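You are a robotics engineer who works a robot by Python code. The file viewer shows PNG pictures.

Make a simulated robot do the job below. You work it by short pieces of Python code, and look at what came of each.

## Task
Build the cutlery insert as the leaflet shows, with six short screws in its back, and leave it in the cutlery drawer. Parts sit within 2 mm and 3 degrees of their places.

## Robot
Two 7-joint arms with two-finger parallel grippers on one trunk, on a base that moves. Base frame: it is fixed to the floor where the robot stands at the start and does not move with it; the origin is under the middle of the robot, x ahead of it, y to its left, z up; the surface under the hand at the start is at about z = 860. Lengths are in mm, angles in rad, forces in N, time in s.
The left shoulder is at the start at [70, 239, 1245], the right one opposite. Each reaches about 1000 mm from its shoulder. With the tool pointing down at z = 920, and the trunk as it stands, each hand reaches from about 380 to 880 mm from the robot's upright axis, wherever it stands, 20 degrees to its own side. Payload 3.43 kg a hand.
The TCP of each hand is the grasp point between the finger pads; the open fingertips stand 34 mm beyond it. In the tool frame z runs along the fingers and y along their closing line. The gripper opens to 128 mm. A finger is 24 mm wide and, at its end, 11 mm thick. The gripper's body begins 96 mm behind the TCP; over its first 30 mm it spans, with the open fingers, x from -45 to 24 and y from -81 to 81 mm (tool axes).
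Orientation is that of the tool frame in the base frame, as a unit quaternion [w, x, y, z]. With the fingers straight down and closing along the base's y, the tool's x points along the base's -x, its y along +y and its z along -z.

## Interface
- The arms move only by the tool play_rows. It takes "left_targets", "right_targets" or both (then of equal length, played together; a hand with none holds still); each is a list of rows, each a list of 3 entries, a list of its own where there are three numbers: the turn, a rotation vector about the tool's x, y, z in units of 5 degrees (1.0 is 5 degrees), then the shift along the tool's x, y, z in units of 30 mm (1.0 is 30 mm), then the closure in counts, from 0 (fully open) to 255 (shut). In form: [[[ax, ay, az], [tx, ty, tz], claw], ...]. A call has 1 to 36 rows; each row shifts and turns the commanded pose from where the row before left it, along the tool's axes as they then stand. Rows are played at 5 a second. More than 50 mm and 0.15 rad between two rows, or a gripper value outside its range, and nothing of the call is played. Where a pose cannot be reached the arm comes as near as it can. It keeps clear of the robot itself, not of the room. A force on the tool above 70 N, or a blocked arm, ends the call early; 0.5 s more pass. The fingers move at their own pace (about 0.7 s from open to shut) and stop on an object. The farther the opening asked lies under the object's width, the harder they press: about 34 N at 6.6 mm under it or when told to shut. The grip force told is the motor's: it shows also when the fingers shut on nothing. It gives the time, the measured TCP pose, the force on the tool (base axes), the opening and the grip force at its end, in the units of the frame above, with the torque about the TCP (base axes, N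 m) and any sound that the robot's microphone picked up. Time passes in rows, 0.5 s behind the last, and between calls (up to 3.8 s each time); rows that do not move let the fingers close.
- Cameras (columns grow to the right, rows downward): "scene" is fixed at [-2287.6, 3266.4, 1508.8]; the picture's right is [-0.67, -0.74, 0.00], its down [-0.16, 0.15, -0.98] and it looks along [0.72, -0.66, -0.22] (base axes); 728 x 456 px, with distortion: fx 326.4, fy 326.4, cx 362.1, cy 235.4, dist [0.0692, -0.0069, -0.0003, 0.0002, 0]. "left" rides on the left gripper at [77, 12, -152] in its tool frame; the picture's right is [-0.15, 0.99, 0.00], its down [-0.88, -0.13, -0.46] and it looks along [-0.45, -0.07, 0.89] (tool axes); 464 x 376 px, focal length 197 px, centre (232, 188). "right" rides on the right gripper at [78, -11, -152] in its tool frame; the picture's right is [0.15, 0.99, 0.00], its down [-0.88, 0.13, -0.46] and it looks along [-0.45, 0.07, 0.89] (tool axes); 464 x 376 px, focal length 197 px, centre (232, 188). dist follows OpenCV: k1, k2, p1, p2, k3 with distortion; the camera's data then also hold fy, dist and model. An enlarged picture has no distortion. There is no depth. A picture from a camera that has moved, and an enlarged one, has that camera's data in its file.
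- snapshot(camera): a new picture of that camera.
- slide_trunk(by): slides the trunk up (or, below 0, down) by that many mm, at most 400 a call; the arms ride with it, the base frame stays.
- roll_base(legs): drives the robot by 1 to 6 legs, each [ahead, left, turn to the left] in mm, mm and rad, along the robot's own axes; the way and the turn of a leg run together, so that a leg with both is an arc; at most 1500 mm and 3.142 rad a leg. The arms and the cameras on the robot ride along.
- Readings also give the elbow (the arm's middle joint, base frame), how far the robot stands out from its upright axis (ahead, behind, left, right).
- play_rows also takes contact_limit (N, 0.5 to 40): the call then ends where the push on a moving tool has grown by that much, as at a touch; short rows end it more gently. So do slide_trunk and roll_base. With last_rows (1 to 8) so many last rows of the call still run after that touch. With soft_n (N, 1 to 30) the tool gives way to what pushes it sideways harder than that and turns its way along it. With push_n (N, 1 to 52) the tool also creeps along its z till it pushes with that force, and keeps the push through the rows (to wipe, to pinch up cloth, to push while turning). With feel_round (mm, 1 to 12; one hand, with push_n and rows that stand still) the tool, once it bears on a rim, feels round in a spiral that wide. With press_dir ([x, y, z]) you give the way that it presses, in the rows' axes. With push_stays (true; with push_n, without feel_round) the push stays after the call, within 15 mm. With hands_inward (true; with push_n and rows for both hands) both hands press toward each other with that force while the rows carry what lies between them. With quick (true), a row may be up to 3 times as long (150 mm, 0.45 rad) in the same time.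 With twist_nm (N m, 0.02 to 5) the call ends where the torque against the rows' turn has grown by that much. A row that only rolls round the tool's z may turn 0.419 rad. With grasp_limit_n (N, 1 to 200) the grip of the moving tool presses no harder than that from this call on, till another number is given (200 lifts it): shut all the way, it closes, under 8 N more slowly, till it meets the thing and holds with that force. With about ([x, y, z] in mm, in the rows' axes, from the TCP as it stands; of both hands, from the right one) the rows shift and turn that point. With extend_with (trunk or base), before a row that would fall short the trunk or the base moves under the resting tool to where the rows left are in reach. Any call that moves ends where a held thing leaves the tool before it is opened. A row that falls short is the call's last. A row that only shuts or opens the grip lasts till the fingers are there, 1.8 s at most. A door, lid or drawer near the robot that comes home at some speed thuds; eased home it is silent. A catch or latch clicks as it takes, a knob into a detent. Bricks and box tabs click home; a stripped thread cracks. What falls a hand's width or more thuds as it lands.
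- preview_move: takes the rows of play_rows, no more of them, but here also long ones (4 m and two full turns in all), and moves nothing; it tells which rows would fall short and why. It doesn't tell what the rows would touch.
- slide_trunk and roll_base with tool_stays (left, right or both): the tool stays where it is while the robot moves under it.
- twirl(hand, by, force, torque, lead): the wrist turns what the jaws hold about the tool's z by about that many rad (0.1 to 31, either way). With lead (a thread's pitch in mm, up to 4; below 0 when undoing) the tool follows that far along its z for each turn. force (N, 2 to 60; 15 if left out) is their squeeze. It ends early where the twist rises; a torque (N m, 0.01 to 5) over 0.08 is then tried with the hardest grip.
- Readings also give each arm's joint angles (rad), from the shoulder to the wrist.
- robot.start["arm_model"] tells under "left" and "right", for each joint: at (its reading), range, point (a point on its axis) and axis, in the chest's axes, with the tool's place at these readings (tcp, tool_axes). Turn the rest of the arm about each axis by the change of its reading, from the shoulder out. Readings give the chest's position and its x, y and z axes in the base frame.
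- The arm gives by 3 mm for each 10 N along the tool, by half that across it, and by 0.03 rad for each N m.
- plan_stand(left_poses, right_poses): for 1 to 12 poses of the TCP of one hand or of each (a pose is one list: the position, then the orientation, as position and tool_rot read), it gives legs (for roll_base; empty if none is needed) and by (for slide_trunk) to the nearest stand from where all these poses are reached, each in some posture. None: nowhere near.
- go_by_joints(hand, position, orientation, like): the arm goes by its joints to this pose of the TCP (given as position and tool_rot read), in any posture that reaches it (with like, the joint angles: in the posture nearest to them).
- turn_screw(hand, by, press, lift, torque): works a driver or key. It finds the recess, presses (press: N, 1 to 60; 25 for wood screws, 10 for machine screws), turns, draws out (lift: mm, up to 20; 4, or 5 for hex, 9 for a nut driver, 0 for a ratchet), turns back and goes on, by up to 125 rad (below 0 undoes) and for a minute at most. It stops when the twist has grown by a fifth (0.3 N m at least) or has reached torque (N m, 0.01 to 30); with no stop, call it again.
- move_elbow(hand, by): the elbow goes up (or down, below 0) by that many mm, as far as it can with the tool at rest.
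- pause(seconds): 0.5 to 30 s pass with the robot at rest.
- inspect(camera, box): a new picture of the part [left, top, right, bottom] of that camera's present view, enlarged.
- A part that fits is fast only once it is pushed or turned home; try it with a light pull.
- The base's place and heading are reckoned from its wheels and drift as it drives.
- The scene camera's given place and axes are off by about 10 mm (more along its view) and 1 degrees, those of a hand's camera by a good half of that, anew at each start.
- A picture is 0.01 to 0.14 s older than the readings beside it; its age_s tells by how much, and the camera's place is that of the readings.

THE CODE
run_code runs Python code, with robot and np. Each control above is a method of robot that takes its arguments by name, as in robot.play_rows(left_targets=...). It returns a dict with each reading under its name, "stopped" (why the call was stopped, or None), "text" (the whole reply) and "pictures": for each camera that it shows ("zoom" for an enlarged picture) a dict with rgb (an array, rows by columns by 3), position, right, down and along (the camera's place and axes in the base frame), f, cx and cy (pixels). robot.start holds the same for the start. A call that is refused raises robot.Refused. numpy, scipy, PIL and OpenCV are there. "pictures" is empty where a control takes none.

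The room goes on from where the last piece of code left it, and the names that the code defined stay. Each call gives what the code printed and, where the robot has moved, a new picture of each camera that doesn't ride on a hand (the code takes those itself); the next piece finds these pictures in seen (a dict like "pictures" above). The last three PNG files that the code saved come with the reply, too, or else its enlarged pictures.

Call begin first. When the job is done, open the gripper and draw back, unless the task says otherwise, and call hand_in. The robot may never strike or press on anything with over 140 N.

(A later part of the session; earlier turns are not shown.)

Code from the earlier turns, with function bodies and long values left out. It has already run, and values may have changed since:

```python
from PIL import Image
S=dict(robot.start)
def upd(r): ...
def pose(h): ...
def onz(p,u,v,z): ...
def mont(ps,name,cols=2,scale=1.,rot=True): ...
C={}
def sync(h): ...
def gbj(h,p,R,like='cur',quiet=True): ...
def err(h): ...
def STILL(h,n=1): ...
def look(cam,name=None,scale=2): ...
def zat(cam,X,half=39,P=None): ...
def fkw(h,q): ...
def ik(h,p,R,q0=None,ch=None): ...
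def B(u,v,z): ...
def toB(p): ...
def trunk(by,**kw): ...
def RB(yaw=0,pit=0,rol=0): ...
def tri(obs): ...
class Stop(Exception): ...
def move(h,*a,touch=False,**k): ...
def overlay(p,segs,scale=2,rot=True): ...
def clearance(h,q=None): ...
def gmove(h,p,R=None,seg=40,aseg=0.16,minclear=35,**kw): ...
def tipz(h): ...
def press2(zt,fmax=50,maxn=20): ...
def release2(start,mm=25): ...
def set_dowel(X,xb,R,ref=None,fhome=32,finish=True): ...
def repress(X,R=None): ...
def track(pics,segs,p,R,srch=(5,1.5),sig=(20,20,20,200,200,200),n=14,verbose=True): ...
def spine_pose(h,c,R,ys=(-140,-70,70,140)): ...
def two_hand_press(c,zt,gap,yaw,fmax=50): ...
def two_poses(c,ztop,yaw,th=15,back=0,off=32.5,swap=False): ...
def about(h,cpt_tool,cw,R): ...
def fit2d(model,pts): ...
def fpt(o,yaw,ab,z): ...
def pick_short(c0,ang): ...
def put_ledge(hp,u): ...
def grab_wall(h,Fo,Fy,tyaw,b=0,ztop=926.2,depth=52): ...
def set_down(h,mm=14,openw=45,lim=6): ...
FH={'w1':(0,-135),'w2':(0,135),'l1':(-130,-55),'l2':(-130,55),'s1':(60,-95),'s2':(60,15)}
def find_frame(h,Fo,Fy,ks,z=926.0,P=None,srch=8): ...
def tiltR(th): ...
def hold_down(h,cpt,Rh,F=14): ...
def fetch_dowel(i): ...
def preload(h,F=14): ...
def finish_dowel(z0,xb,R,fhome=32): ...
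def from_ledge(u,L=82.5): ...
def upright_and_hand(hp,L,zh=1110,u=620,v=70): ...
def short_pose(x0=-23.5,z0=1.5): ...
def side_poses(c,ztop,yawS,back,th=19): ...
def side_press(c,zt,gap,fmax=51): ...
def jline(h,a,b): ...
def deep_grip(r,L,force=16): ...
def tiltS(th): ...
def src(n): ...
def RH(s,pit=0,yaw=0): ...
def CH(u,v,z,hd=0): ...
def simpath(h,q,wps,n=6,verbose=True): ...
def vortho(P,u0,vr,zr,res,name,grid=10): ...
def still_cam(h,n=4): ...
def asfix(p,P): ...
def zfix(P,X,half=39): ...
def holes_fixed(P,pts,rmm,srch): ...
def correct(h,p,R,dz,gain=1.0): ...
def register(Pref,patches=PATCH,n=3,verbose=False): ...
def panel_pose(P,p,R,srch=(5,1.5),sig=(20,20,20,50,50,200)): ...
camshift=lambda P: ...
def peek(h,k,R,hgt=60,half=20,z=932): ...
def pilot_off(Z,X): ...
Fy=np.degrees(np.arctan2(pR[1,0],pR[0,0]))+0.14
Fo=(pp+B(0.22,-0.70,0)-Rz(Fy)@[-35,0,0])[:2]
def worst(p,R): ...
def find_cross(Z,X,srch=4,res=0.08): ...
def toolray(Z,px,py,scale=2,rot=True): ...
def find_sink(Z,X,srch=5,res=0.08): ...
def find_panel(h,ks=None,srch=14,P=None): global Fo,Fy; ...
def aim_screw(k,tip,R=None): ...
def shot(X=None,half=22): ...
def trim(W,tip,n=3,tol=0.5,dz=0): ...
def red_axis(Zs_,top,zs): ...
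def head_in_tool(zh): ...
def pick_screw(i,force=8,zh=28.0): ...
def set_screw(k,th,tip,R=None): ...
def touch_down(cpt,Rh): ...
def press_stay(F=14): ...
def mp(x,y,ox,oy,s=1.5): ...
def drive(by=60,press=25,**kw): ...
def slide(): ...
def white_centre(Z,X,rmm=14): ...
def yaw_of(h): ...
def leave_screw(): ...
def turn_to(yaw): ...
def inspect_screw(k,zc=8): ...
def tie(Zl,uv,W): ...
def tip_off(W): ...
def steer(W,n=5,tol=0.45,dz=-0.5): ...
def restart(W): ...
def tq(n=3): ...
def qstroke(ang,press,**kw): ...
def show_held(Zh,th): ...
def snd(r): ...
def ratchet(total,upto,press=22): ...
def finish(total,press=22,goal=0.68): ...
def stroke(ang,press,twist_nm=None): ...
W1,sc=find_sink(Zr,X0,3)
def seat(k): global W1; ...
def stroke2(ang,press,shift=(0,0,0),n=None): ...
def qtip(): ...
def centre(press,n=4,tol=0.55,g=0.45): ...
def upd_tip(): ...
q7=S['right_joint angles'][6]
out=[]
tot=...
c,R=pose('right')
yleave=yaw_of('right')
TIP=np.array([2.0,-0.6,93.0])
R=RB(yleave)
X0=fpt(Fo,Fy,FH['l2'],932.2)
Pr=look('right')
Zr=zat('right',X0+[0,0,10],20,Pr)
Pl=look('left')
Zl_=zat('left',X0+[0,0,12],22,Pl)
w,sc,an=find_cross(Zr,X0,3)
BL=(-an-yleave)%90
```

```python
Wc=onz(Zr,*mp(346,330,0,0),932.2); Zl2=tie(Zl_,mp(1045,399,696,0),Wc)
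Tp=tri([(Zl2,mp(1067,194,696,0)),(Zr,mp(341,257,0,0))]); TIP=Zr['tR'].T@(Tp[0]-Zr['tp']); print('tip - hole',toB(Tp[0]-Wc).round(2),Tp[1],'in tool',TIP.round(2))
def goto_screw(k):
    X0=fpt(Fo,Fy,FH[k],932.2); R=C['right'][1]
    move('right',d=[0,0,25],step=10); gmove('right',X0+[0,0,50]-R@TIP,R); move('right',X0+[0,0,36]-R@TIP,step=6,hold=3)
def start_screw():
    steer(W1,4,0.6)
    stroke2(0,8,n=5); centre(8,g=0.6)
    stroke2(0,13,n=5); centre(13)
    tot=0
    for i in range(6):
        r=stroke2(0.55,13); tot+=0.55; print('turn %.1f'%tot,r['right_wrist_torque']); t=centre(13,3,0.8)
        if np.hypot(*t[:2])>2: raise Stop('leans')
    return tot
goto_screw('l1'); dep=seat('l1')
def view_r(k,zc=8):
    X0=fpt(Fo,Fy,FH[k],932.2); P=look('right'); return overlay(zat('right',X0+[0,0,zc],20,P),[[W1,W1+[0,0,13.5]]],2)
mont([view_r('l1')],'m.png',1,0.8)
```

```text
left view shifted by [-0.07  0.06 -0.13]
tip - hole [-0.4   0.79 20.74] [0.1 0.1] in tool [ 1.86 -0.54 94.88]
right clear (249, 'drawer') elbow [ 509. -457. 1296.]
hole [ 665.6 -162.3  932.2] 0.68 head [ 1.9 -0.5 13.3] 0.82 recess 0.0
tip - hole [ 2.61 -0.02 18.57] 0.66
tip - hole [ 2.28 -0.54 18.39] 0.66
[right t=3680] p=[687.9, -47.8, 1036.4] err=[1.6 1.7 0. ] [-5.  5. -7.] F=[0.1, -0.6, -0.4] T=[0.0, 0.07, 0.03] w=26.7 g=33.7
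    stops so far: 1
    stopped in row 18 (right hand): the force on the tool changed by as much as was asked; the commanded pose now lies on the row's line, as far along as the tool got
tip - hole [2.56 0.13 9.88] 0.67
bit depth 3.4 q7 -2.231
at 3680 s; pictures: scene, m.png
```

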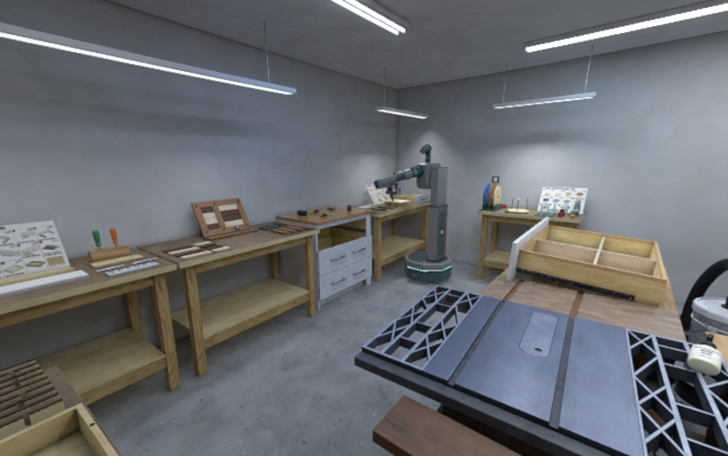

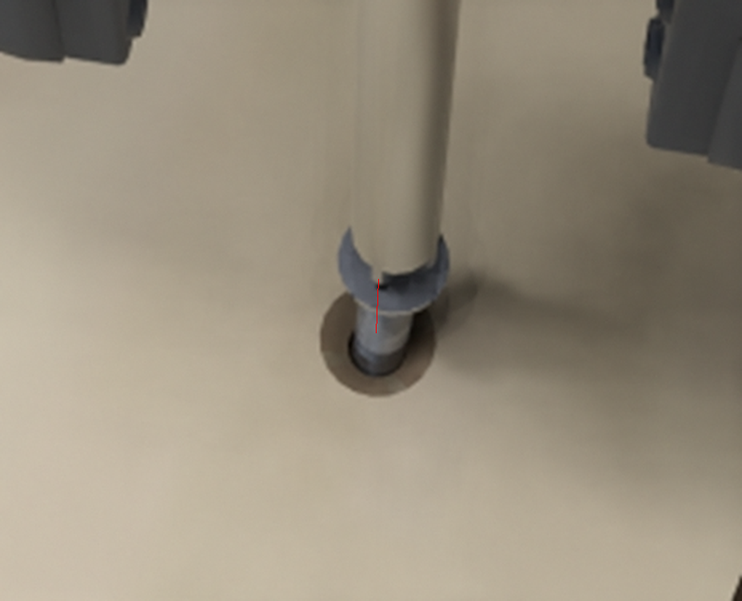

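```python
tot=start_screw(); a=view_r('l1')
tot=ratchet(tot,9.4,15); tot=ratchet(tot,19,20); tip_off(W1)
mont([a,view_r('l1')],'m.png',2,0.8)
```

```text
tip - hole [2.56 0.13 9.88] 0.67
tip - hole [ 0.19 -0.38  9.3 ] 0.62
F [0.5, 0.39, 1.15]
   off [-0.21 -0.47  9.05] F [-0.3, 0.3, 7.1]
   off [-0.31 -0.51  8.9 ] F [-0.1, -1.1, 11.9]
   off [-0.3  -0.56  8.8 ] F [-0.8, -0.7, 11.8]
   off [ 0.1  -0.67  9.6 ] F [-0.1, -1.0, 12.3]
   off [ 0.31 -0.39  9.41] F [0.5, -1.3, 12.2]
turn 0.6 [-0.1, 0.06, 0.07]
   off [1.01 0.26 9.14] F [0.6, -0.3, 11.1]
   off [0.94 0.11 8.97] F [2.1, -1.6, 11.1]
   off [0.52 0.28 9.09] F [0.2, -1.5, 12.2]
turn 1.1 [0.13, -0.05, 0.06]
   off [-0.03  0.34 10.24] F [-0.7, -1.1, 23.0]
turn 1.7 [0.0, -0.05, 0.08]
   off [0.12 0.1  8.95] F [-0.7, -0.4, 14.4]
turn 2.2 [0.01, 0.07, 0.07]
   off [ 0.37 -0.24  8.86] F [0.2, 0.0, 11.6]
turn 2.8 [0.05, -0.01, 0.08]
   off [ 0.27 -0.14  8.71] F [-0.1, 1.4, 10.6]
turn 3.3 [0.1, -0.04, 0.09]
   off [ 0.51 -0.16  8.89] F [0.3, 1.0, 9.2]
total 4.7 tip z 8.0 T [0.02, -0.15, 0.09] F [1.3, -0.4, 13.4] []
total 9.3 tip z 6.7 T [0.01, -0.08, 0.11] F [0.9, -0.4, 13.0] []
total 9.4 tip z 6.7 T [-0.11, 0.06, -0.01] F [0.2, -0.4, 12.3] []
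total 14.2 tip z 4.9 T [-0.13, 0.07, 0.0] F [-0.4, -1.8, 18.7] []
total 18.9 tip z 4.3 T [-0.21, -0.08, 0.22] F [-1.0, -0.4, 19.6] []
total 19.0 tip z 2.9 T [-0.13, -0.16, -0.02] F [0.9, -0.8, 15.4] []
tip - hole [0.26 0.12 3.46] 0.58
at 3758 s; pictures: scene, m.png
```

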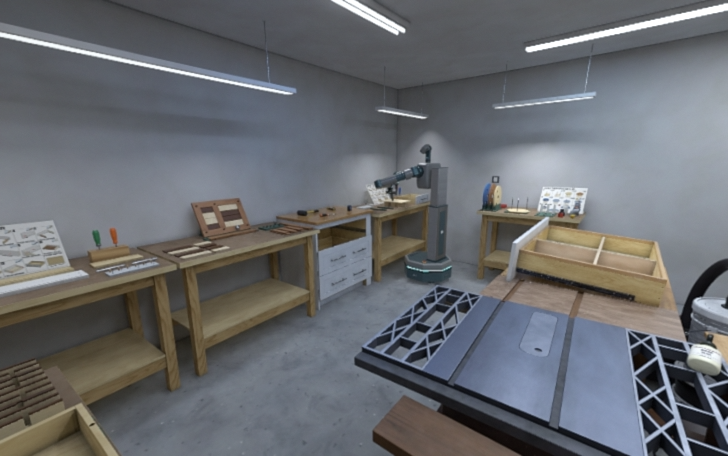

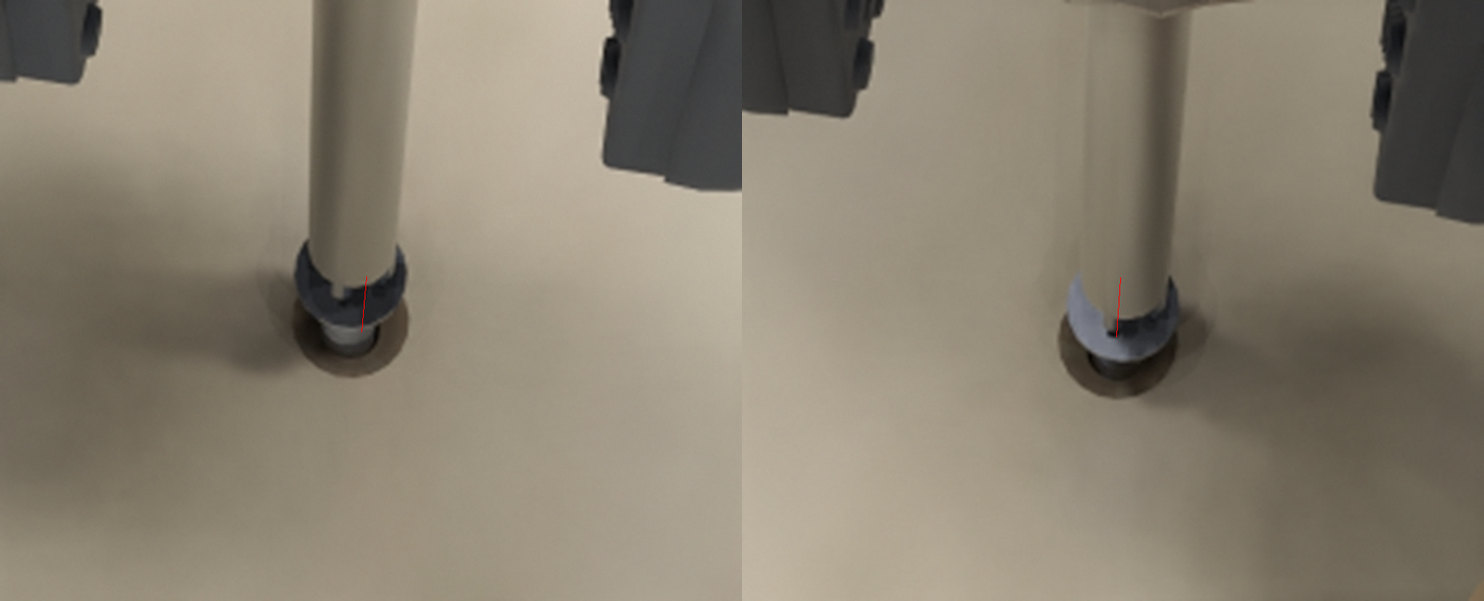

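```python
def ratchet(total,upto,press=22):
    while total<upto-0.5:
        q7=S['right_joint angles'][6]
        if q7>1.2: qstroke(max(-4.9,-2.6-q7),12); q7=S['right_joint angles'][6]
        a=min(4.9,2.45-q7,upto-total); r=qstroke(a,press,twist_nm=0.7); a=S['right_joint angles'][6]-q7; total+=a
        c,R=pose('right'); print('total %.1f'%total,'tip z %.1f'%((c+R@TIP)[2]-932.2),'Tz',r['right_wrist_torque'][2],'F',r['right_force'],snd(r))
        if r['stopped']: break
        if np.hypot(*r['right_force'][:2])>5: raise Stop('side force')
    return total
def slow(ang,press,tw):
    n=min(36,int(np.ceil(ang/0.05))); q7=S['right_joint angles'][6]
    rows=[[[0,0,float(np.degrees(ang/n)/5)],[0,0,0],255] for i in range(n)]
    r=upd(robot.play_rows(right_targets=rows,push_n=press,about=[float(x) for x in TIP],twist_nm=tw)); sync('right'); a=S['right_joint angles'][6]-q7
    print('slow %.2f'%a,'Tz',r['right_wrist_torque'][2],'w',r['right_width'],'z',r['right_position'][2],snd(r)); return a,r
def finish(tot):
    qstroke(max(-5,-2.7-S['right_joint angles'][6]),12); T0=0
    for i in range(3):
        a,r=slow(1.75,22,max(0.3,0.75-T0)); tot+=a; T0=max(0,r['right_wrist_torque'][2])
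        if r['stopped'] or r['right_width']>27.6: break
    print('total %.1f'%tot); return tot
tot=ratchet(tot,43.4,20); tot=finish(tot)
mont([view_r('l1',0)],'m.png',1,0.8)
```

```text
total 23.8 tip z 2.1 Tz 0.18 F [0.8, 0.4, 19.8] []
total 28.6 tip z 2.2 Tz 0.23 F [0.5, -0.2, 20.0] []
total 33.4 tip z 0.2 Tz 0.12 F [0.6, -0.1, 20.1] []
total 38.2 tip z -0.7 Tz 0.18 F [-1.3, -0.3, 18.3] []
total 43.1 tip z -3.0 Tz 0.31 F [0.2, -1.3, 17.1] []
slow 1.71 Tz 0.03 w 26.9 z 1024.1 []
slow 1.73 Tz 0.05 w 26.9 z 1023.7 []
slow 1.68 Tz 0.66 w 26.9 z 1022.9 []
total 48.2
at 3865 s; pictures: scene, m.png
```

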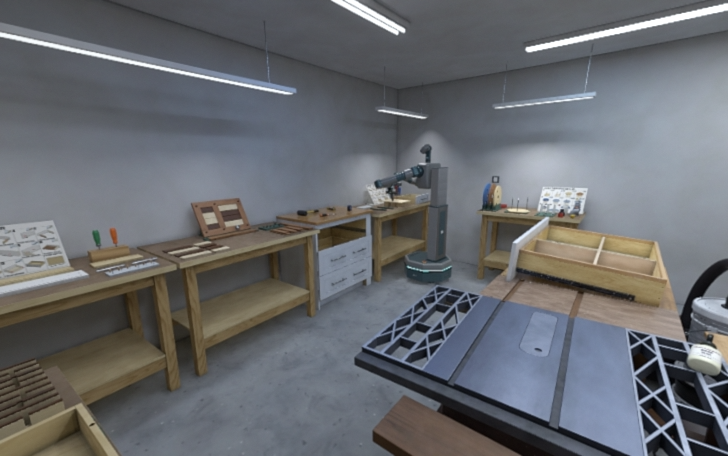

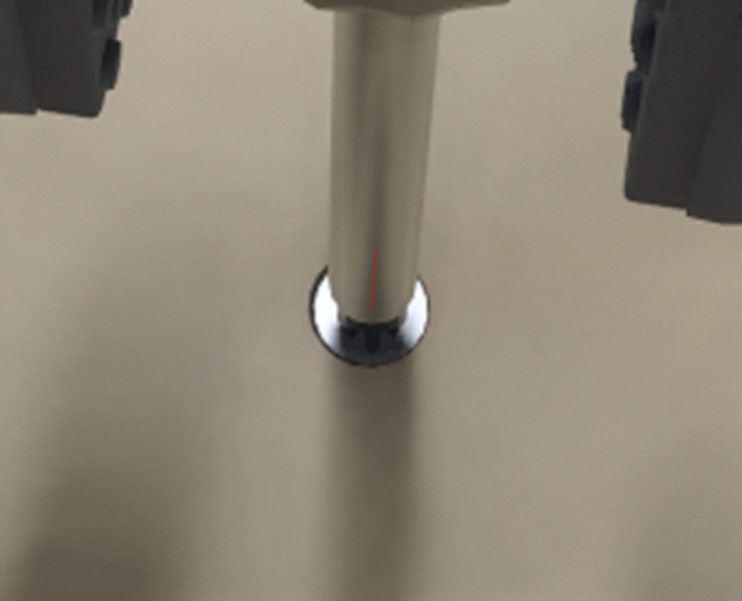

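```python
def snug(goal=0.75,n=4):
    for i in range(n):
        r=qstroke(0.08,22); T=r['right_wrist_torque'][2]; print('snug',T,r['right_width'],snd(r))
        if T>goal or r['right_width']>27.6: break
def leave(k):
    global BL
    qstroke(-0.5,6); upd(robot.play_rows(right_targets=STILL('right',5),push_n=2)); c,R=pose('right'); C['right']=(c,R); yl=yaw_of('right')
    move('right',c+[0,0,18],R,step=3); R=RB(yl); gbj('right',np.array([W1[0],W1[1],932.2+30])-R@TIP,R); turn_to(-100); move('right',np.array([W1[0],W1[1],932.2+30])-RB(-100)@TIP,hold=2)
    X0=fpt(Fo,Fy,FH[k],932.2); Zr=zat('right',X0+[0,0,10],20); w,sc,an=find_cross(Zr,X0,3); BL=(-an-yl)%90; print('recess',an,'%.2f'%sc,'blade',BL,'w',S['right_width']); return Zr
snug(); Zr=leave('l1')
gmove('right',B(640,-230,1130),RB(-100))
def lift_left():
    r=upd(robot.play_rows(left_targets=STILL('left',5),push_n=2,press_dir=[float(x) for x in C['left'][1].T@[0,0,-1]])); R=C['left'][1]; sync('left')
    move('left',d=[0,0,25],step=4); gbj('left',C['left'][0]+[0,0,45],R)
lift_left(); print(err('left'))
mont([Zr],'m.png',1,1.5)
RHD2=RB(-60,-50)
for c in (B(520,30,932.2),B(750,30,932.2)):
    for R in (RB(-60,-50),RB(-75,-50),RB(-90,-50),RB(-105,-50)):
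        q,e1,e2=ik('left',c-R@[9.5,0,33.8],R); print(toB(c).round(0),q.round(2),round(e1,1),toB(fkw('left',q)[2][3]).round(0),clearance('left',q))
```

```text
snug 0.16 27.1 []
snug 0.4 27.8 []
recess 35.0 0.93 blade 31.729815228587455 w 26.4
right clear (226, 'wallR') elbow [ 468. -518. 1313.]
(array([-0.8,  0.6, -0.1]), array([2., 2., 2.]))
[520.  30. 932.] [ 0.58  0.96 -1.26  2.46 -2.75  0.86 -2.56] 2.0 [ 368.  539. 1110.] (168, 'cabinet')
[520.  30. 932.] [ 0.83  1.02 -1.46  2.36 -2.39  0.61 -2.91] 0.0 [ 400.  551. 1165.] (208, 'bench')
[520.  30. 932.] [ 1.56  0.88 -2.31  2.23 -2.26  0.14 -2.95] 0.0 [ 500.  507. 1307.] (208, 'bench')
[520.  30. 932.] [ 1.7   0.73 -2.52  2.11 -2.81 -0.15 -2.48] 7.2 [ 537.  460. 1347.] (198, 'bench')
[750.  30. 932.] [ 1.1   0.83 -1.52  1.85 -2.11  0.51 -2.95] 0.0 [ 486.  489. 1191.] (208, 'bench')
[750.  30. 932.] [ 1.74  0.58 -2.52  1.68 -2.34 -0.22 -2.44] 0.0 [ 566.  406. 1366.] (208, 'bench')
[750.  30. 932.] [ 1.71  0.54 -2.52  1.49 -2.81 -0.52 -2.12] 0.7 [ 576.  386. 1357.] (205, 'bench')
[750.  30. 932.] [ 1.64  0.48 -2.52  1.29 -2.81 -0.81 -2.26] 5.7 [ 586.  363. 1331.] (186, 'bench')
at 3884 s; pictures: scene, m.png
```

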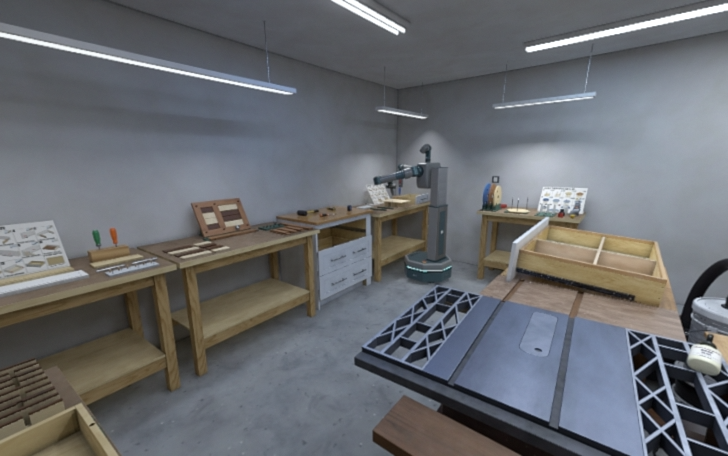

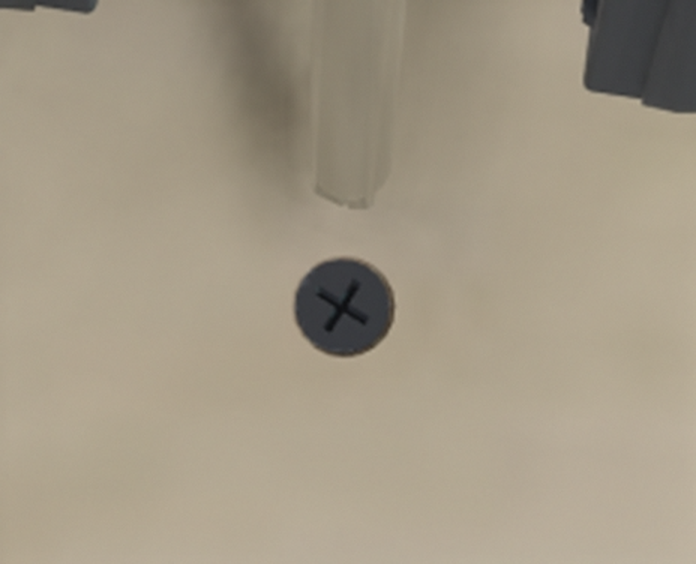

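```python
RHD=RB(-72,-42)
touch_down(B(482,-12,932.2),RHD); print(S['left_joint angles']); press_stay(14)
gmove('right',B(700,-60,1090),RB(-100))
X0=fpt(Fo,Fy,FH['s1'],932.2); R=RB(-100)
gmove('right',X0+[0,0,55]-R@TIP,R); move('right',R=RB(-20),astep=0.14); move('right',X0+[0,0,36]-RB(-20)@TIP,step=6,hold=3)
dep=seat('s1'); Pl=look('left')
mont([view_r('s1'),Image.fromarray(Pl['rgb']).rotate(180).resize((928,752))],'m.png',2,0.8)
```

```text
Traceback (most recent call last):
  File "code212", line 2, in <module>
    touch_down(B(482,-12,932.2),RHD); print(S['left_joint angles']); press_stay(14)
    ~~~~~~~~~~^^^^^^^^^^^^^^^^^^^^^^
  File "code169", line 3, in touch_down
    gmove('left',ph+[0,0,70],Rh); move('left',ph+[0,0,9],step=8,hold=1)
    ~~~~~^^^^^^^^^^^^^^^^^^^^^^^
  File "code61", line 18, in gmove
    check(**{h+'_targets':pr})
    ~~~~~^^^^^^^^^^^^^^^^^^^^^
  File "code17", line 31, in check
    if 'every row is in reach' not in r['text']: raise Short(r['text'])
                                                 ^^^^^^^^^^^^^^^^^^^^^^
Short: left hand would fall short: row 6 (row 6: joint 4 at its end (1 is at the shoulder); short by 26.0 mm and 0.017 rad; the last pose is in reach with the trunk moved by 100.0 mm; with extend_with the robot looks for a place from which the rows are in reach)
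at 3884 s; pictures: scene
```

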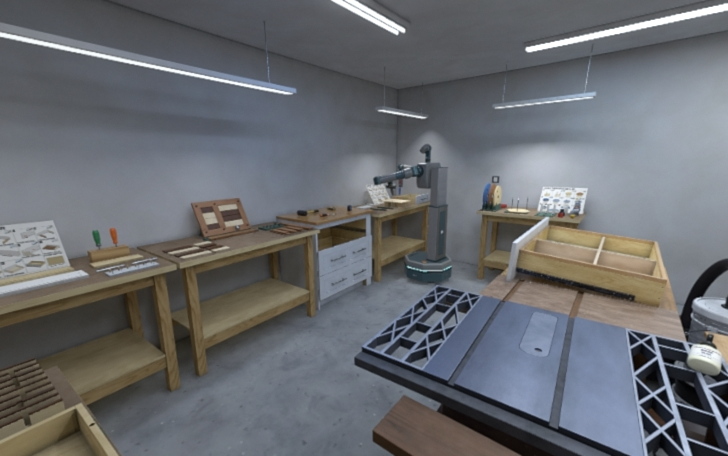

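```python
trunk(80)
for h in C: gbj(h,C[h][0],RHD if h=='left' else RB(-100))
move('left',B(600,20,1040),RHD,step=20)
touch_down(B(486,-12,932.2),RHD); print(S['left_joint angles']); press_stay(14)
gmove('right',B(700,-60,1090),RB(-100))
X0=fpt(Fo,Fy,FH['s1'],932.2); R=RB(-100)
gmove('right',X0+[0,0,55]-R@TIP,R); move('right',R=RB(-20),astep=0.14); move('right',X0+[0,0,36]-RB(-20)@TIP,step=6,hold=3)
dep=seat('s1'); Pl=look('left')
mont([view_r('s1'),Image.fromarray(Pl['rgb']).rotate(180).resize((928,752))],'m.png',2,0.8)
```

```text
trunk [91.2, 5.6, 1409.2] None
left clear (268, 'bench') elbow [ 437.  490. 1200.]
[left t=3898] p=[474.5, 82.3, 964.9] err=[0.4 0.1 0. ] [-3.  0. -0.] F=[-0.2, 0.9, -0.5] T=[-0.01, -0.04, 0.0] w=0.3 g=0.0
    stops so far: 1
    stopped in row 13 (left hand): the force on the tool changed by as much as was asked; the commanded pose now lies on the row's line, as far along as the tool got
[486.4 -12.  933.5]
[0.705, 0.812, -1.501, 2.328, -2.681, 0.88, -2.697]
[left t=3900] p=[474.5, 82.0, 964.7] err=[ 0.4 -0.2 -0.2] [-7. -5. -3.] F=[-1.96, 2.17, 12.83] T=[-0.09, 0.0, 0.04] w=0.3 g=0.1
    stops so far: 1
right clear (271, 'leaflet') elbow [ 540. -360. 1326.]
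right clear (260, 'leaflet') elbow [ 554. -276. 1329.]
hole [707.3  27.1 932.2] 0.73 head [ 2.46  0.3  13.3 ] 0.91 recess 0.0
tip - hole [ 3.72  0.15 19.59] 0.72
tip - hole [ 4.51 -0.37 17.78] 0.74
tip - hole [2.650e+00 1.000e-02 1.714e+01] 0.73
[right t=3920] p=[694.6, 144.5, 1036.2] err=[-0.8  0.4  0. ] [ 2.  2. -1.] F=[-0.7, -0.7, -0.3] T=[-0.04, 0.04, 0.02] w=26.4 g=34.3
    stops so far: 1
    stopped in row 14 (right hand): the force on the tool changed by as much as was asked; the commanded pose now lies on the row's line, as far along as the tool got
tip - hole [0.95 0.99 9.7 ] 0.65
bit depth 3.6 q7 -1.4
at 3920 s; pictures: scene, m.png
```

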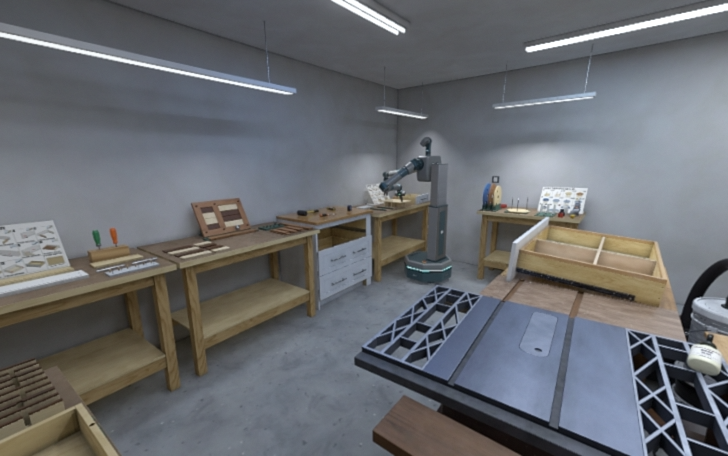

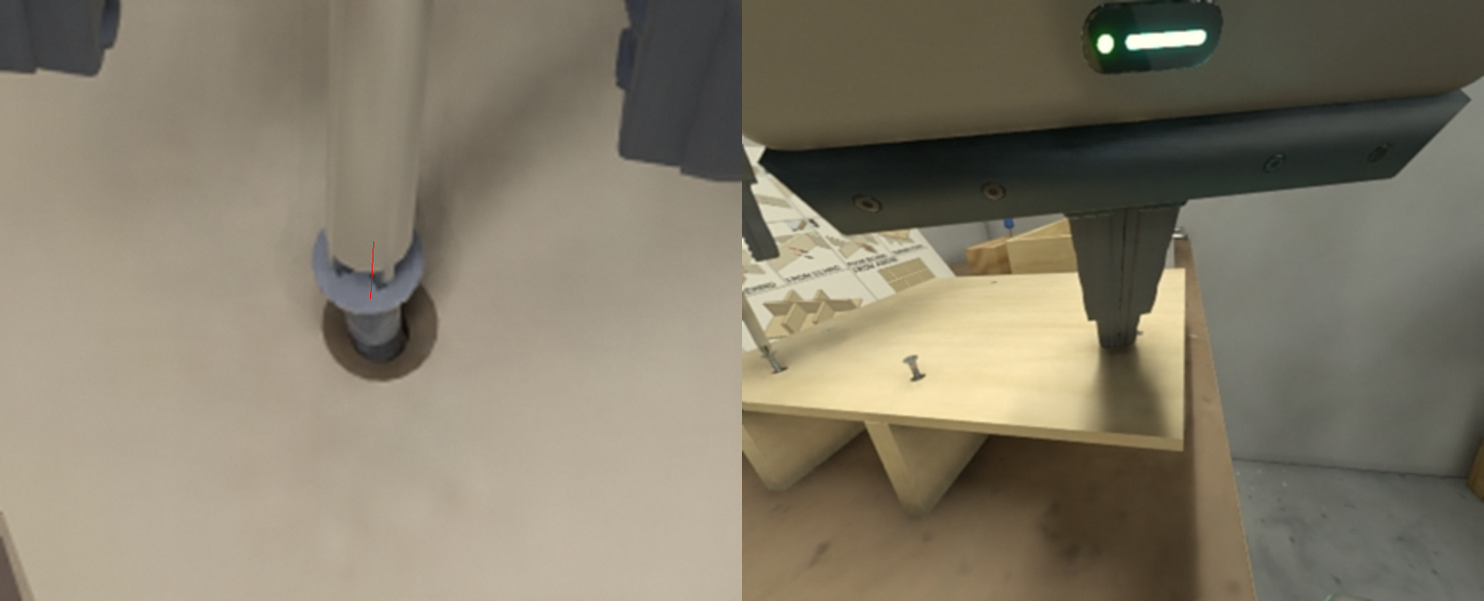

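```python
W1=find_sink(zat('right',W1+[0,0,8],20),W1,3)[0]; print(toB(W1))
tot=start_screw(); a=view_r('s1')
tot=ratchet(tot,9,15); tot=ratchet(tot,18.5,20); tip_off(W1)
mont([a,view_r('s1')],'m.png',2,0.8)
```

```text
[705.27245376  27.20342807 932.2       ]
tip - hole [0.91 0.95 9.7 ] 0.64
tip - hole [0.08 0.05 9.93] 0.69
F [0.27, 0.29, -1.14]
   off [0.47 0.53 8.98] F [-0.5, 0.0, 7.6]
   off [0.46 0.48 9.07] F [-0.3, 0.5, 7.5]
   off [0.89 0.08 8.98] F [-0.2, 0.4, 6.5]
   off [0.67 0.03 9.04] F [1.0, 0.5, 7.3]
   off [-0.07 -0.07  8.94] F [0.8, -0.4, 12.2]
turn 0.6 [0.06, 0.07, 0.04]
   off [-0.11 -0.15  8.33] F [0.0, -0.2, 11.8]
turn 1.1 [0.08, -0.04, 0.1]
   off [0.14 0.66 8.97] F [-0.3, 0.5, 9.7]
turn 1.7 [0.12, -0.08, 0.06]
   off [0.35 0.5  8.98] F [-0.8, 0.9, 9.8]
turn 2.2 [0.11, -0.1, 0.08]
   off [0.44 0.23 9.22] F [1.1, 2.5, 11.8]
turn 2.8 [0.14, -0.07, 0.12]
   off [0.   0.14 8.52] F [0.8, 1.5, 10.4]
turn 3.3 [0.09, -0.18, 0.07]
   off [0.05 0.02 8.52] F [1.8, 0.4, 10.7]
total 8.1 tip z 5.9 Tz 0.1 F [1.1, 1.0, 12.4] []
total 9.0 tip z 6.3 Tz 0.11 F [1.1, -1.3, 14.3] []
total 13.1 tip z 6.8 Tz 0.14 F [0.3, -0.6, 18.6] []
total 17.9 tip z 4.2 Tz 0.18 F [-0.1, 0.2, 19.7] []
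total 18.5 tip z 4.8 Tz 0.21 F [0.9, -1.7, 18.1] []
tip - hole [-0.07  0.59  4.75] 0.53
at 3992 s; pictures: scene, m.png
```

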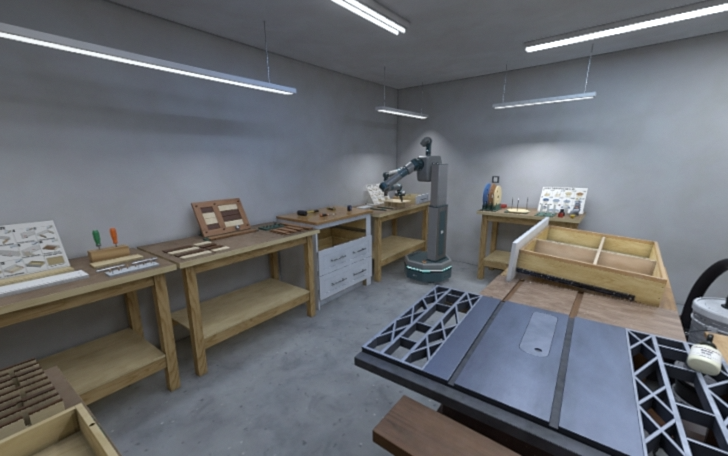

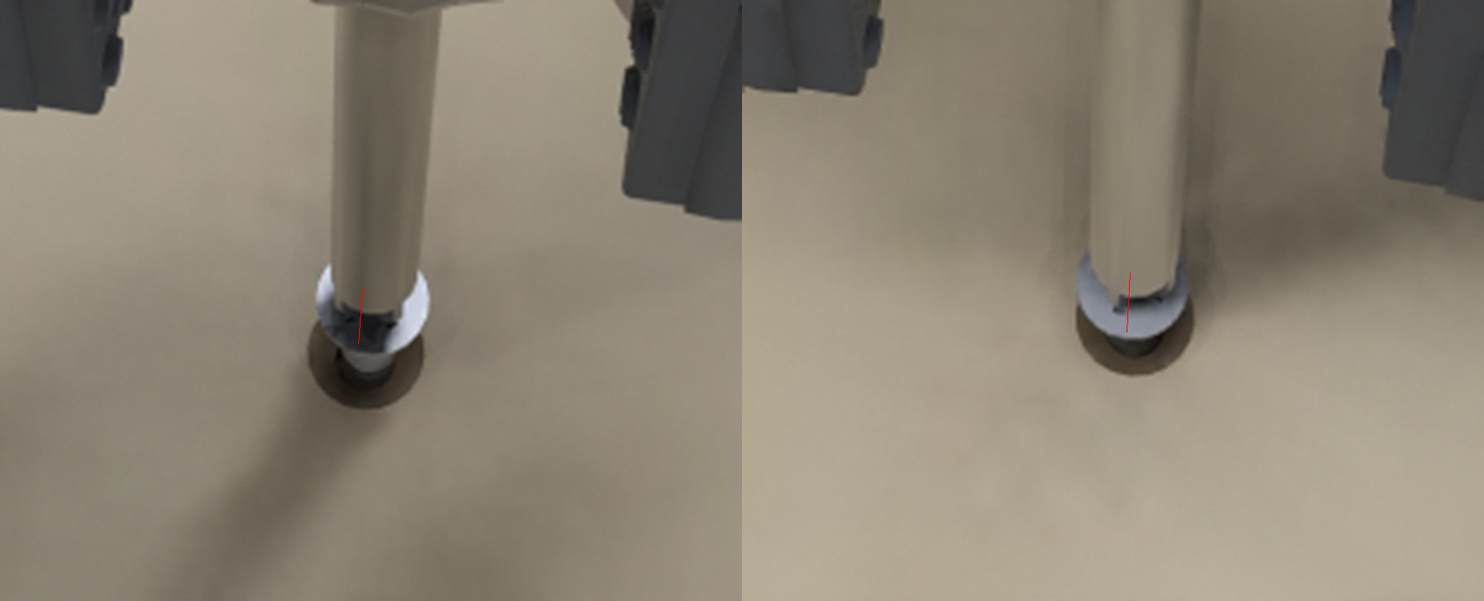

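```python
def finish2(tot):
    q7=S['right_joint angles'][6]
    if q7>-1.5: qstroke(max(-5,-2.6-q7),12)
    out=[]; w0=S['right_width']
    for i in range(33):
        if S['right_joint angles'][6]>2.6: break
        r=qstroke(0.15,22); tot+=0.15; T=r['right_wrist_torque'][2]; out.append((T,r['right_width']))
        if snd(r): print(snd(r))
        if T>0.75 or r['right_width']>=27.7 or r['stopped']: break
    print('total %.1f'%tot,out); return tot
tot=ratchet(tot,44.6,20); tot=finish2(tot)
Pl=look('left'); mont([view_r('s1',0),Image.fromarray(zat('left',W1,20,Pl)['rgb']).rotate(180).resize((928,752))],'m.png',2,0.8)
```

```text
total 22.8 tip z 3.0 Tz 0.23 F [1.5, -1.3, 19.7] []
total 27.6 tip z 0.7 Tz 0.1 F [0.9, -0.6, 20.1] []
total 32.4 tip z 0.9 Tz 0.3 F [1.3, -0.1, 17.3] []
total 37.3 tip z -1.5 Tz 0.13 F [0.9, 0.6, 18.2] []
total 42.1 tip z -2.1 Tz 0.08 F [0.8, -0.4, 19.5] []
total 44.6 tip z -1.8 Tz 0.25 F [-0.1, -0.5, 16.9] []
total 47.3 [(0.06, 26.4), (0.38, 26.4), (0.35, 26.4), (0.34, 26.4), (0.22, 26.4), (0.35, 26.4), (0.32, 26.8), (0.36, 26.8), (0.17, 26.9), (-0.01, 26.9), (0.36, 26.9), (0.39, 27.0), (0.29, 26.9), (0.35, 26.9), (0.58, 27.0), (0.66, 27.4), (0.45, 27.5), (1.05, 27.5)]
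at 4095 s; pictures: scene, m.png
```

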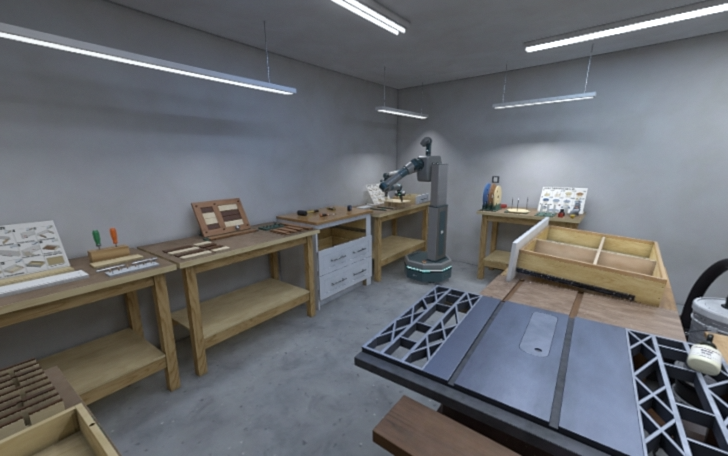

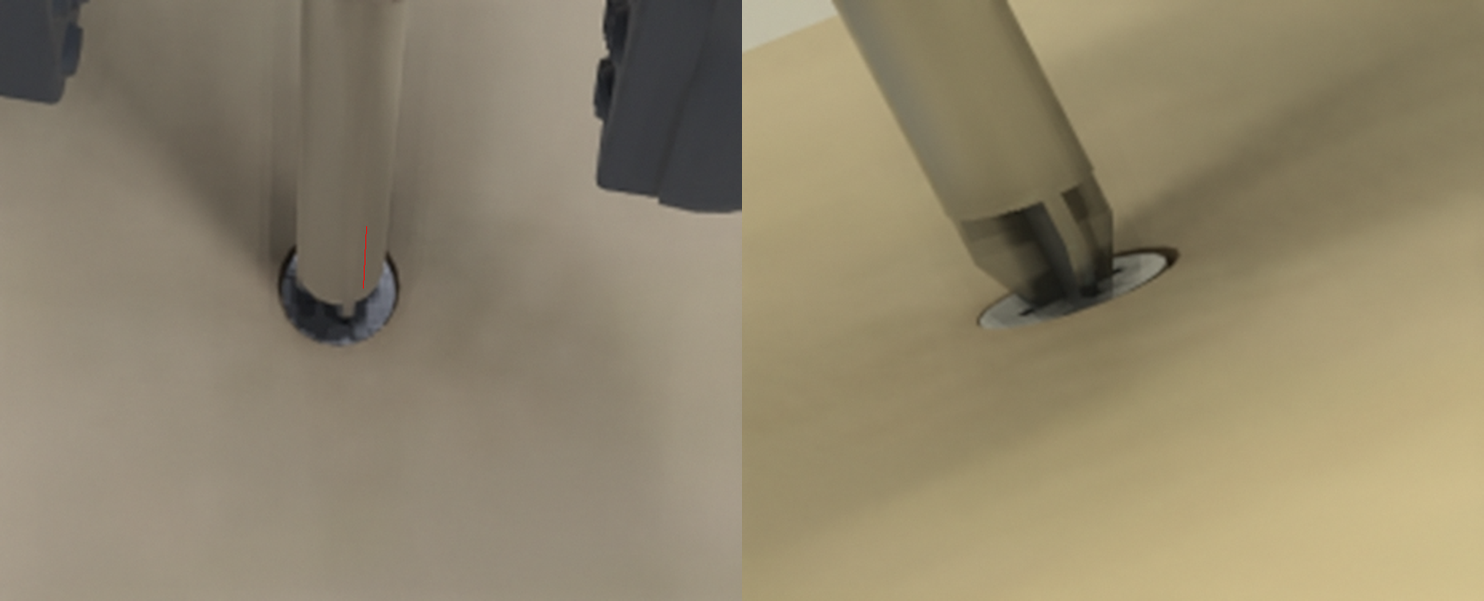

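```python
Zr=leave('s1')
X0=fpt(Fo,Fy,FH['s2'],932.2); move('right',d=[0,0,25],step=10)
gmove('right',X0+[0,0,55]-RB(-60)@TIP,RB(-60)); move('right',R=RB(-20),astep=0.14); move('right',X0+[0,0,36]-RB(-20)@TIP,step=6,hold=3); print(S['left_mean force'],S['right_mean force'])
dep=seat('s2'); Pl=look('left')
mont([view_r('s2'),Image.fromarray(Pl['rgb']).rotate(180).resize((928,752))],'m.png',2,0.8)
```

```text
recess 5.0 0.69 blade 84.11132826488277 w 26.7
right clear (312, 'drawer') elbow [ 554. -311. 1355.]
[-1.04, 0.52, 14.76] [-0.21, 0.35, -0.71]
hole [595.2  25.7 932.2] 0.46 head [-1.06  3.26 13.3 ] 0.62 recess 10.0
tip - hole [-2.59  0.92 20.97] 0.61
tip - hole [-2.19  3.43 16.93] 0.68
tip - hole [-1.65  3.02 17.49] 0.67
tip - hole [-1.48  3.42 15.91] 0.71
[right t=4118] p=[584.8, 128.2, 1035.3] err=[ 0.1 -0.9  0. ] [-4.  4. -0.] F=[0.2, -0.5, -0.8] T=[-0.07, -0.02, 0.0] w=26.7 g=34.0
    stops so far: 1
    stopped in row 15 (right hand): the force on the tool changed by as much as was asked; the commanded pose now lies on the row's line, as far along as the tool got
tip - hole [-1.34  1.57  8.89] 0.61
bit depth 4.4 q7 -1.527
at 4118 s; pictures: scene, m.png
```

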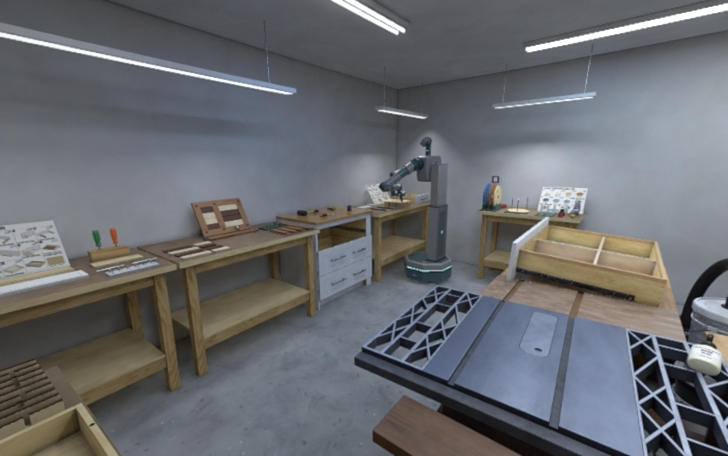

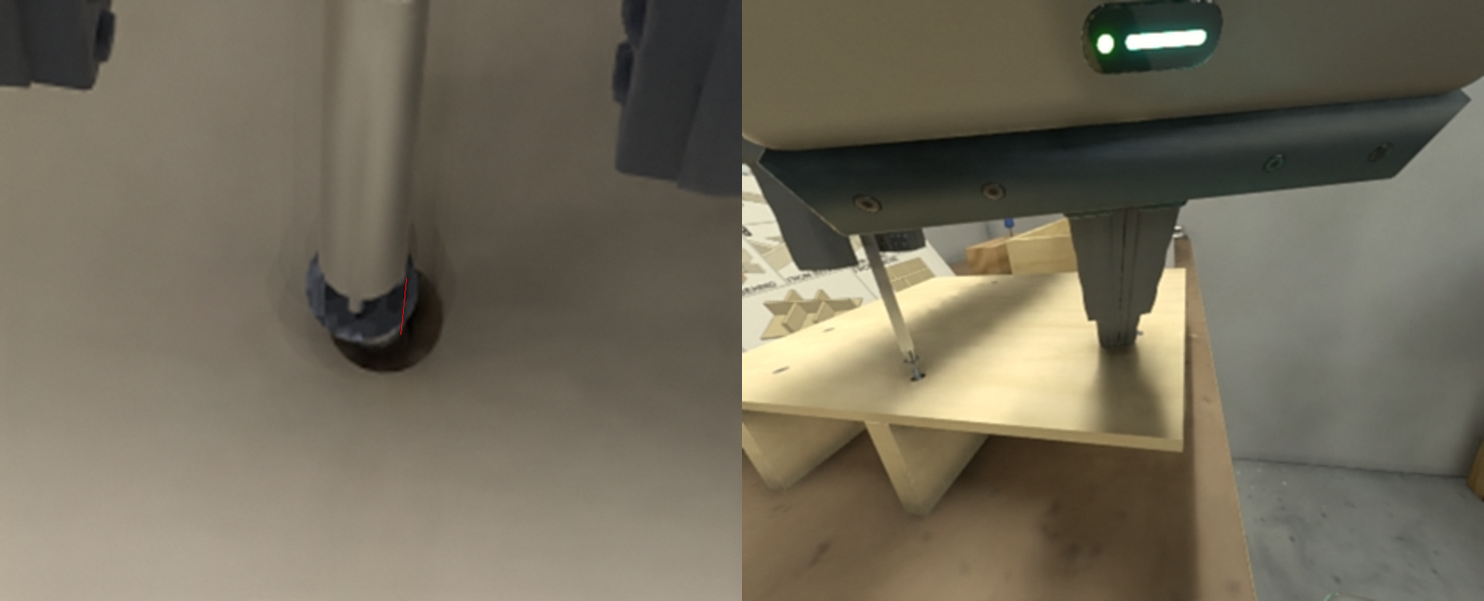

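```python
W1=find_sink(zat('right',W1+[0,0,8],20),W1,3)[0]; print(toB(W1))
tot=start_screw(); inspect_screw('s2'); a=Image.open('m.png').copy()
tot=ratchet(tot,8,15); tot=ratchet(tot,17.5,20); tip_off(W1)
inspect_screw('s2'); mont([a,Image.open('m.png').copy()],'m.png',1)
```

```text
[596.39280498  26.84545597 932.2       ]
tip - hole [-1.22  1.85  8.89] 0.64
tip - hole [-1.01  1.29  9.71] 0.66
tip - hole [-0.19  0.96  8.68] 0.69
tip - hole [0.05 0.52 8.63] 0.68
F [-0.07, 0.91, 3.64]
   off [-0.04  0.14  9.41] F [0.0, 0.3, 6.8]
   off [0.26 0.09 9.18] F [-0.2, 0.1, 12.5]
turn 0.6 [-0.02, -0.01, 0.08]
   off [ 0.43 -0.13  9.14] F [-0.3, -0.6, 12.7]
turn 1.1 [0.01, 0.12, 0.09]
   off [ 0.49 -0.25  8.99] F [-0.4, -0.6, 12.9]
turn 1.7 [-0.05, 0.11, 0.09]
   off [ 0.24 -0.05  9.66] F [-0.8, -1.0, 12.5]
turn 2.2 [-0.01, 0.03, 0.06]
   off [-0.2  -0.49  8.22] F [-1.3, -0.4, 10.6]
turn 2.8 [-0.08, 0.09, 0.1]
   off [-0.25  0.02  8.65] F [0.1, -0.2, 13.8]
turn 3.3 [-0.05, 0.03, 0.06]
   off [-0.28  0.25  8.55] F [0.3, 0.1, 9.8]
hole [597.07  27.13 932.2 ] 0.71 tip model [596.77  27.35 940.75] yaw -193.0
total 7.9 tip z 6.6 Tz 0.1 F [-0.7, -0.4, 11.5] []
total 12.6 tip z 5.3 Tz 0.15 F [0.3, 0.8, 19.8] []
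total 17.4 tip z 3.5 Tz 0.2 F [-1.3, -0.1, 17.1] []
tip - hole [-0.2   0.28  4.52] 0.69
hole [596.75  27.37 932.2 ] 0.70 tip model [596.61  27.62 936.72] yaw -229.0
at 4176 s; pictures: scene, m.png
```

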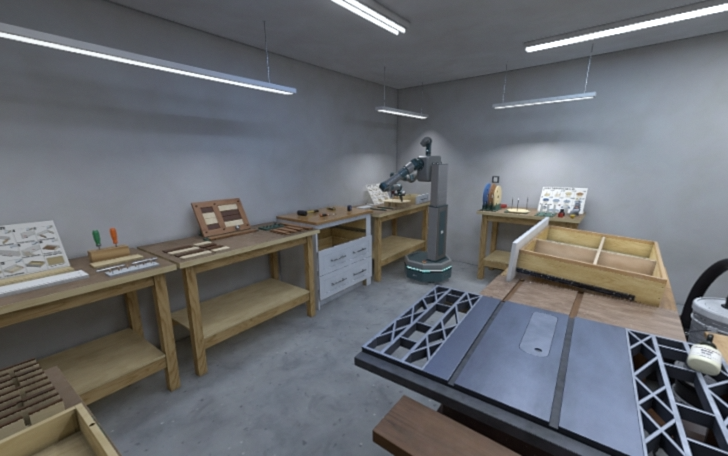

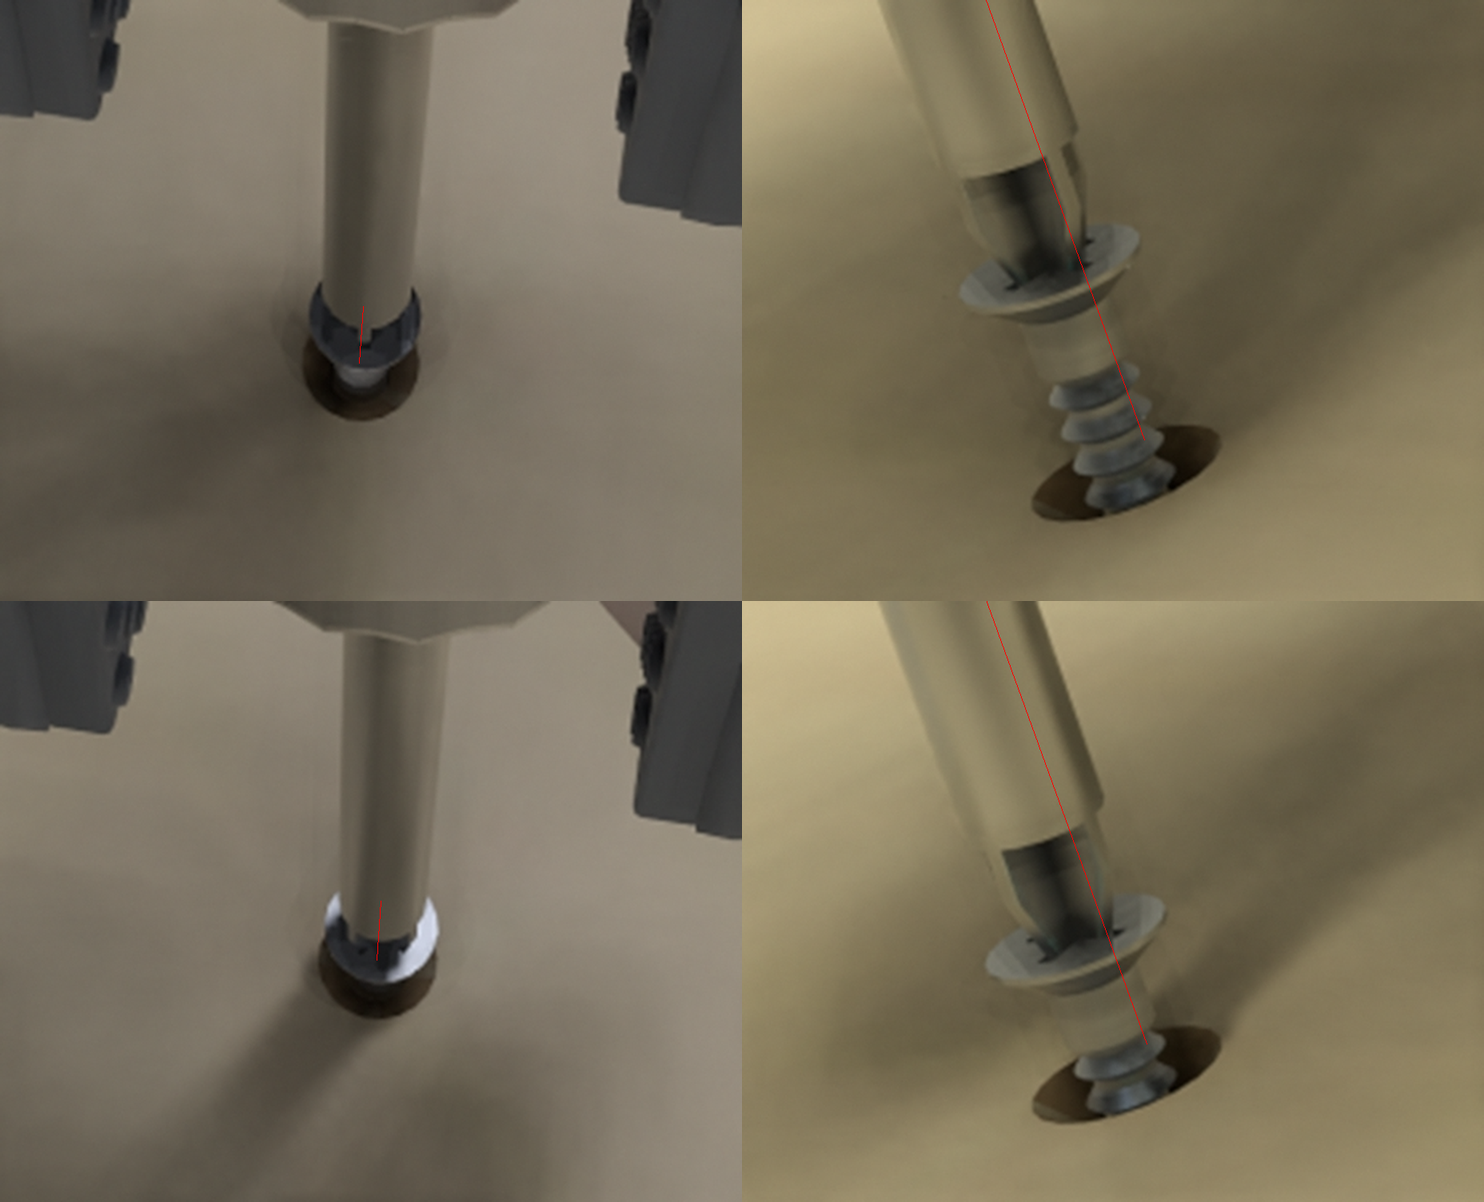

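```python
tot=ratchet(tot,44.6,20); tot=finish2(tot)
inspect_screw('s2',0)
```

```text
total 22.1 tip z 2.7 Tz 0.18 F [-1.7, -0.7, 19.1] []
total 26.8 tip z 0.9 Tz 0.22 F [-0.6, 0.1, 19.2] []
total 31.6 tip z 0.2 Tz 0.28 F [0.2, -1.0, 20.0] []
total 36.3 tip z -1.1 Tz 0.29 F [0.0, -0.5, 19.6] []
total 41.0 tip z -2.3 Tz 0.32 F [-1.1, -0.6, 17.0] []
total 44.5 tip z -3.4 Tz 0.37 F [-1.2, -1.9, 17.2] []
total 46.0 [(0.01, 26.7), (0.35, 26.7), (0.36, 26.7), (0.37, 26.7), (0.38, 26.7), (0.35, 26.7), (0.34, 26.7), (0.45, 26.7), (0.65, 26.7), (0.78, 26.7)]
hole [596.67  28.49 932.2 ] 0.64 tip model [597.17  28.58 928.48] yaw -33.0
at 4281 s; pictures: scene, m.png
```

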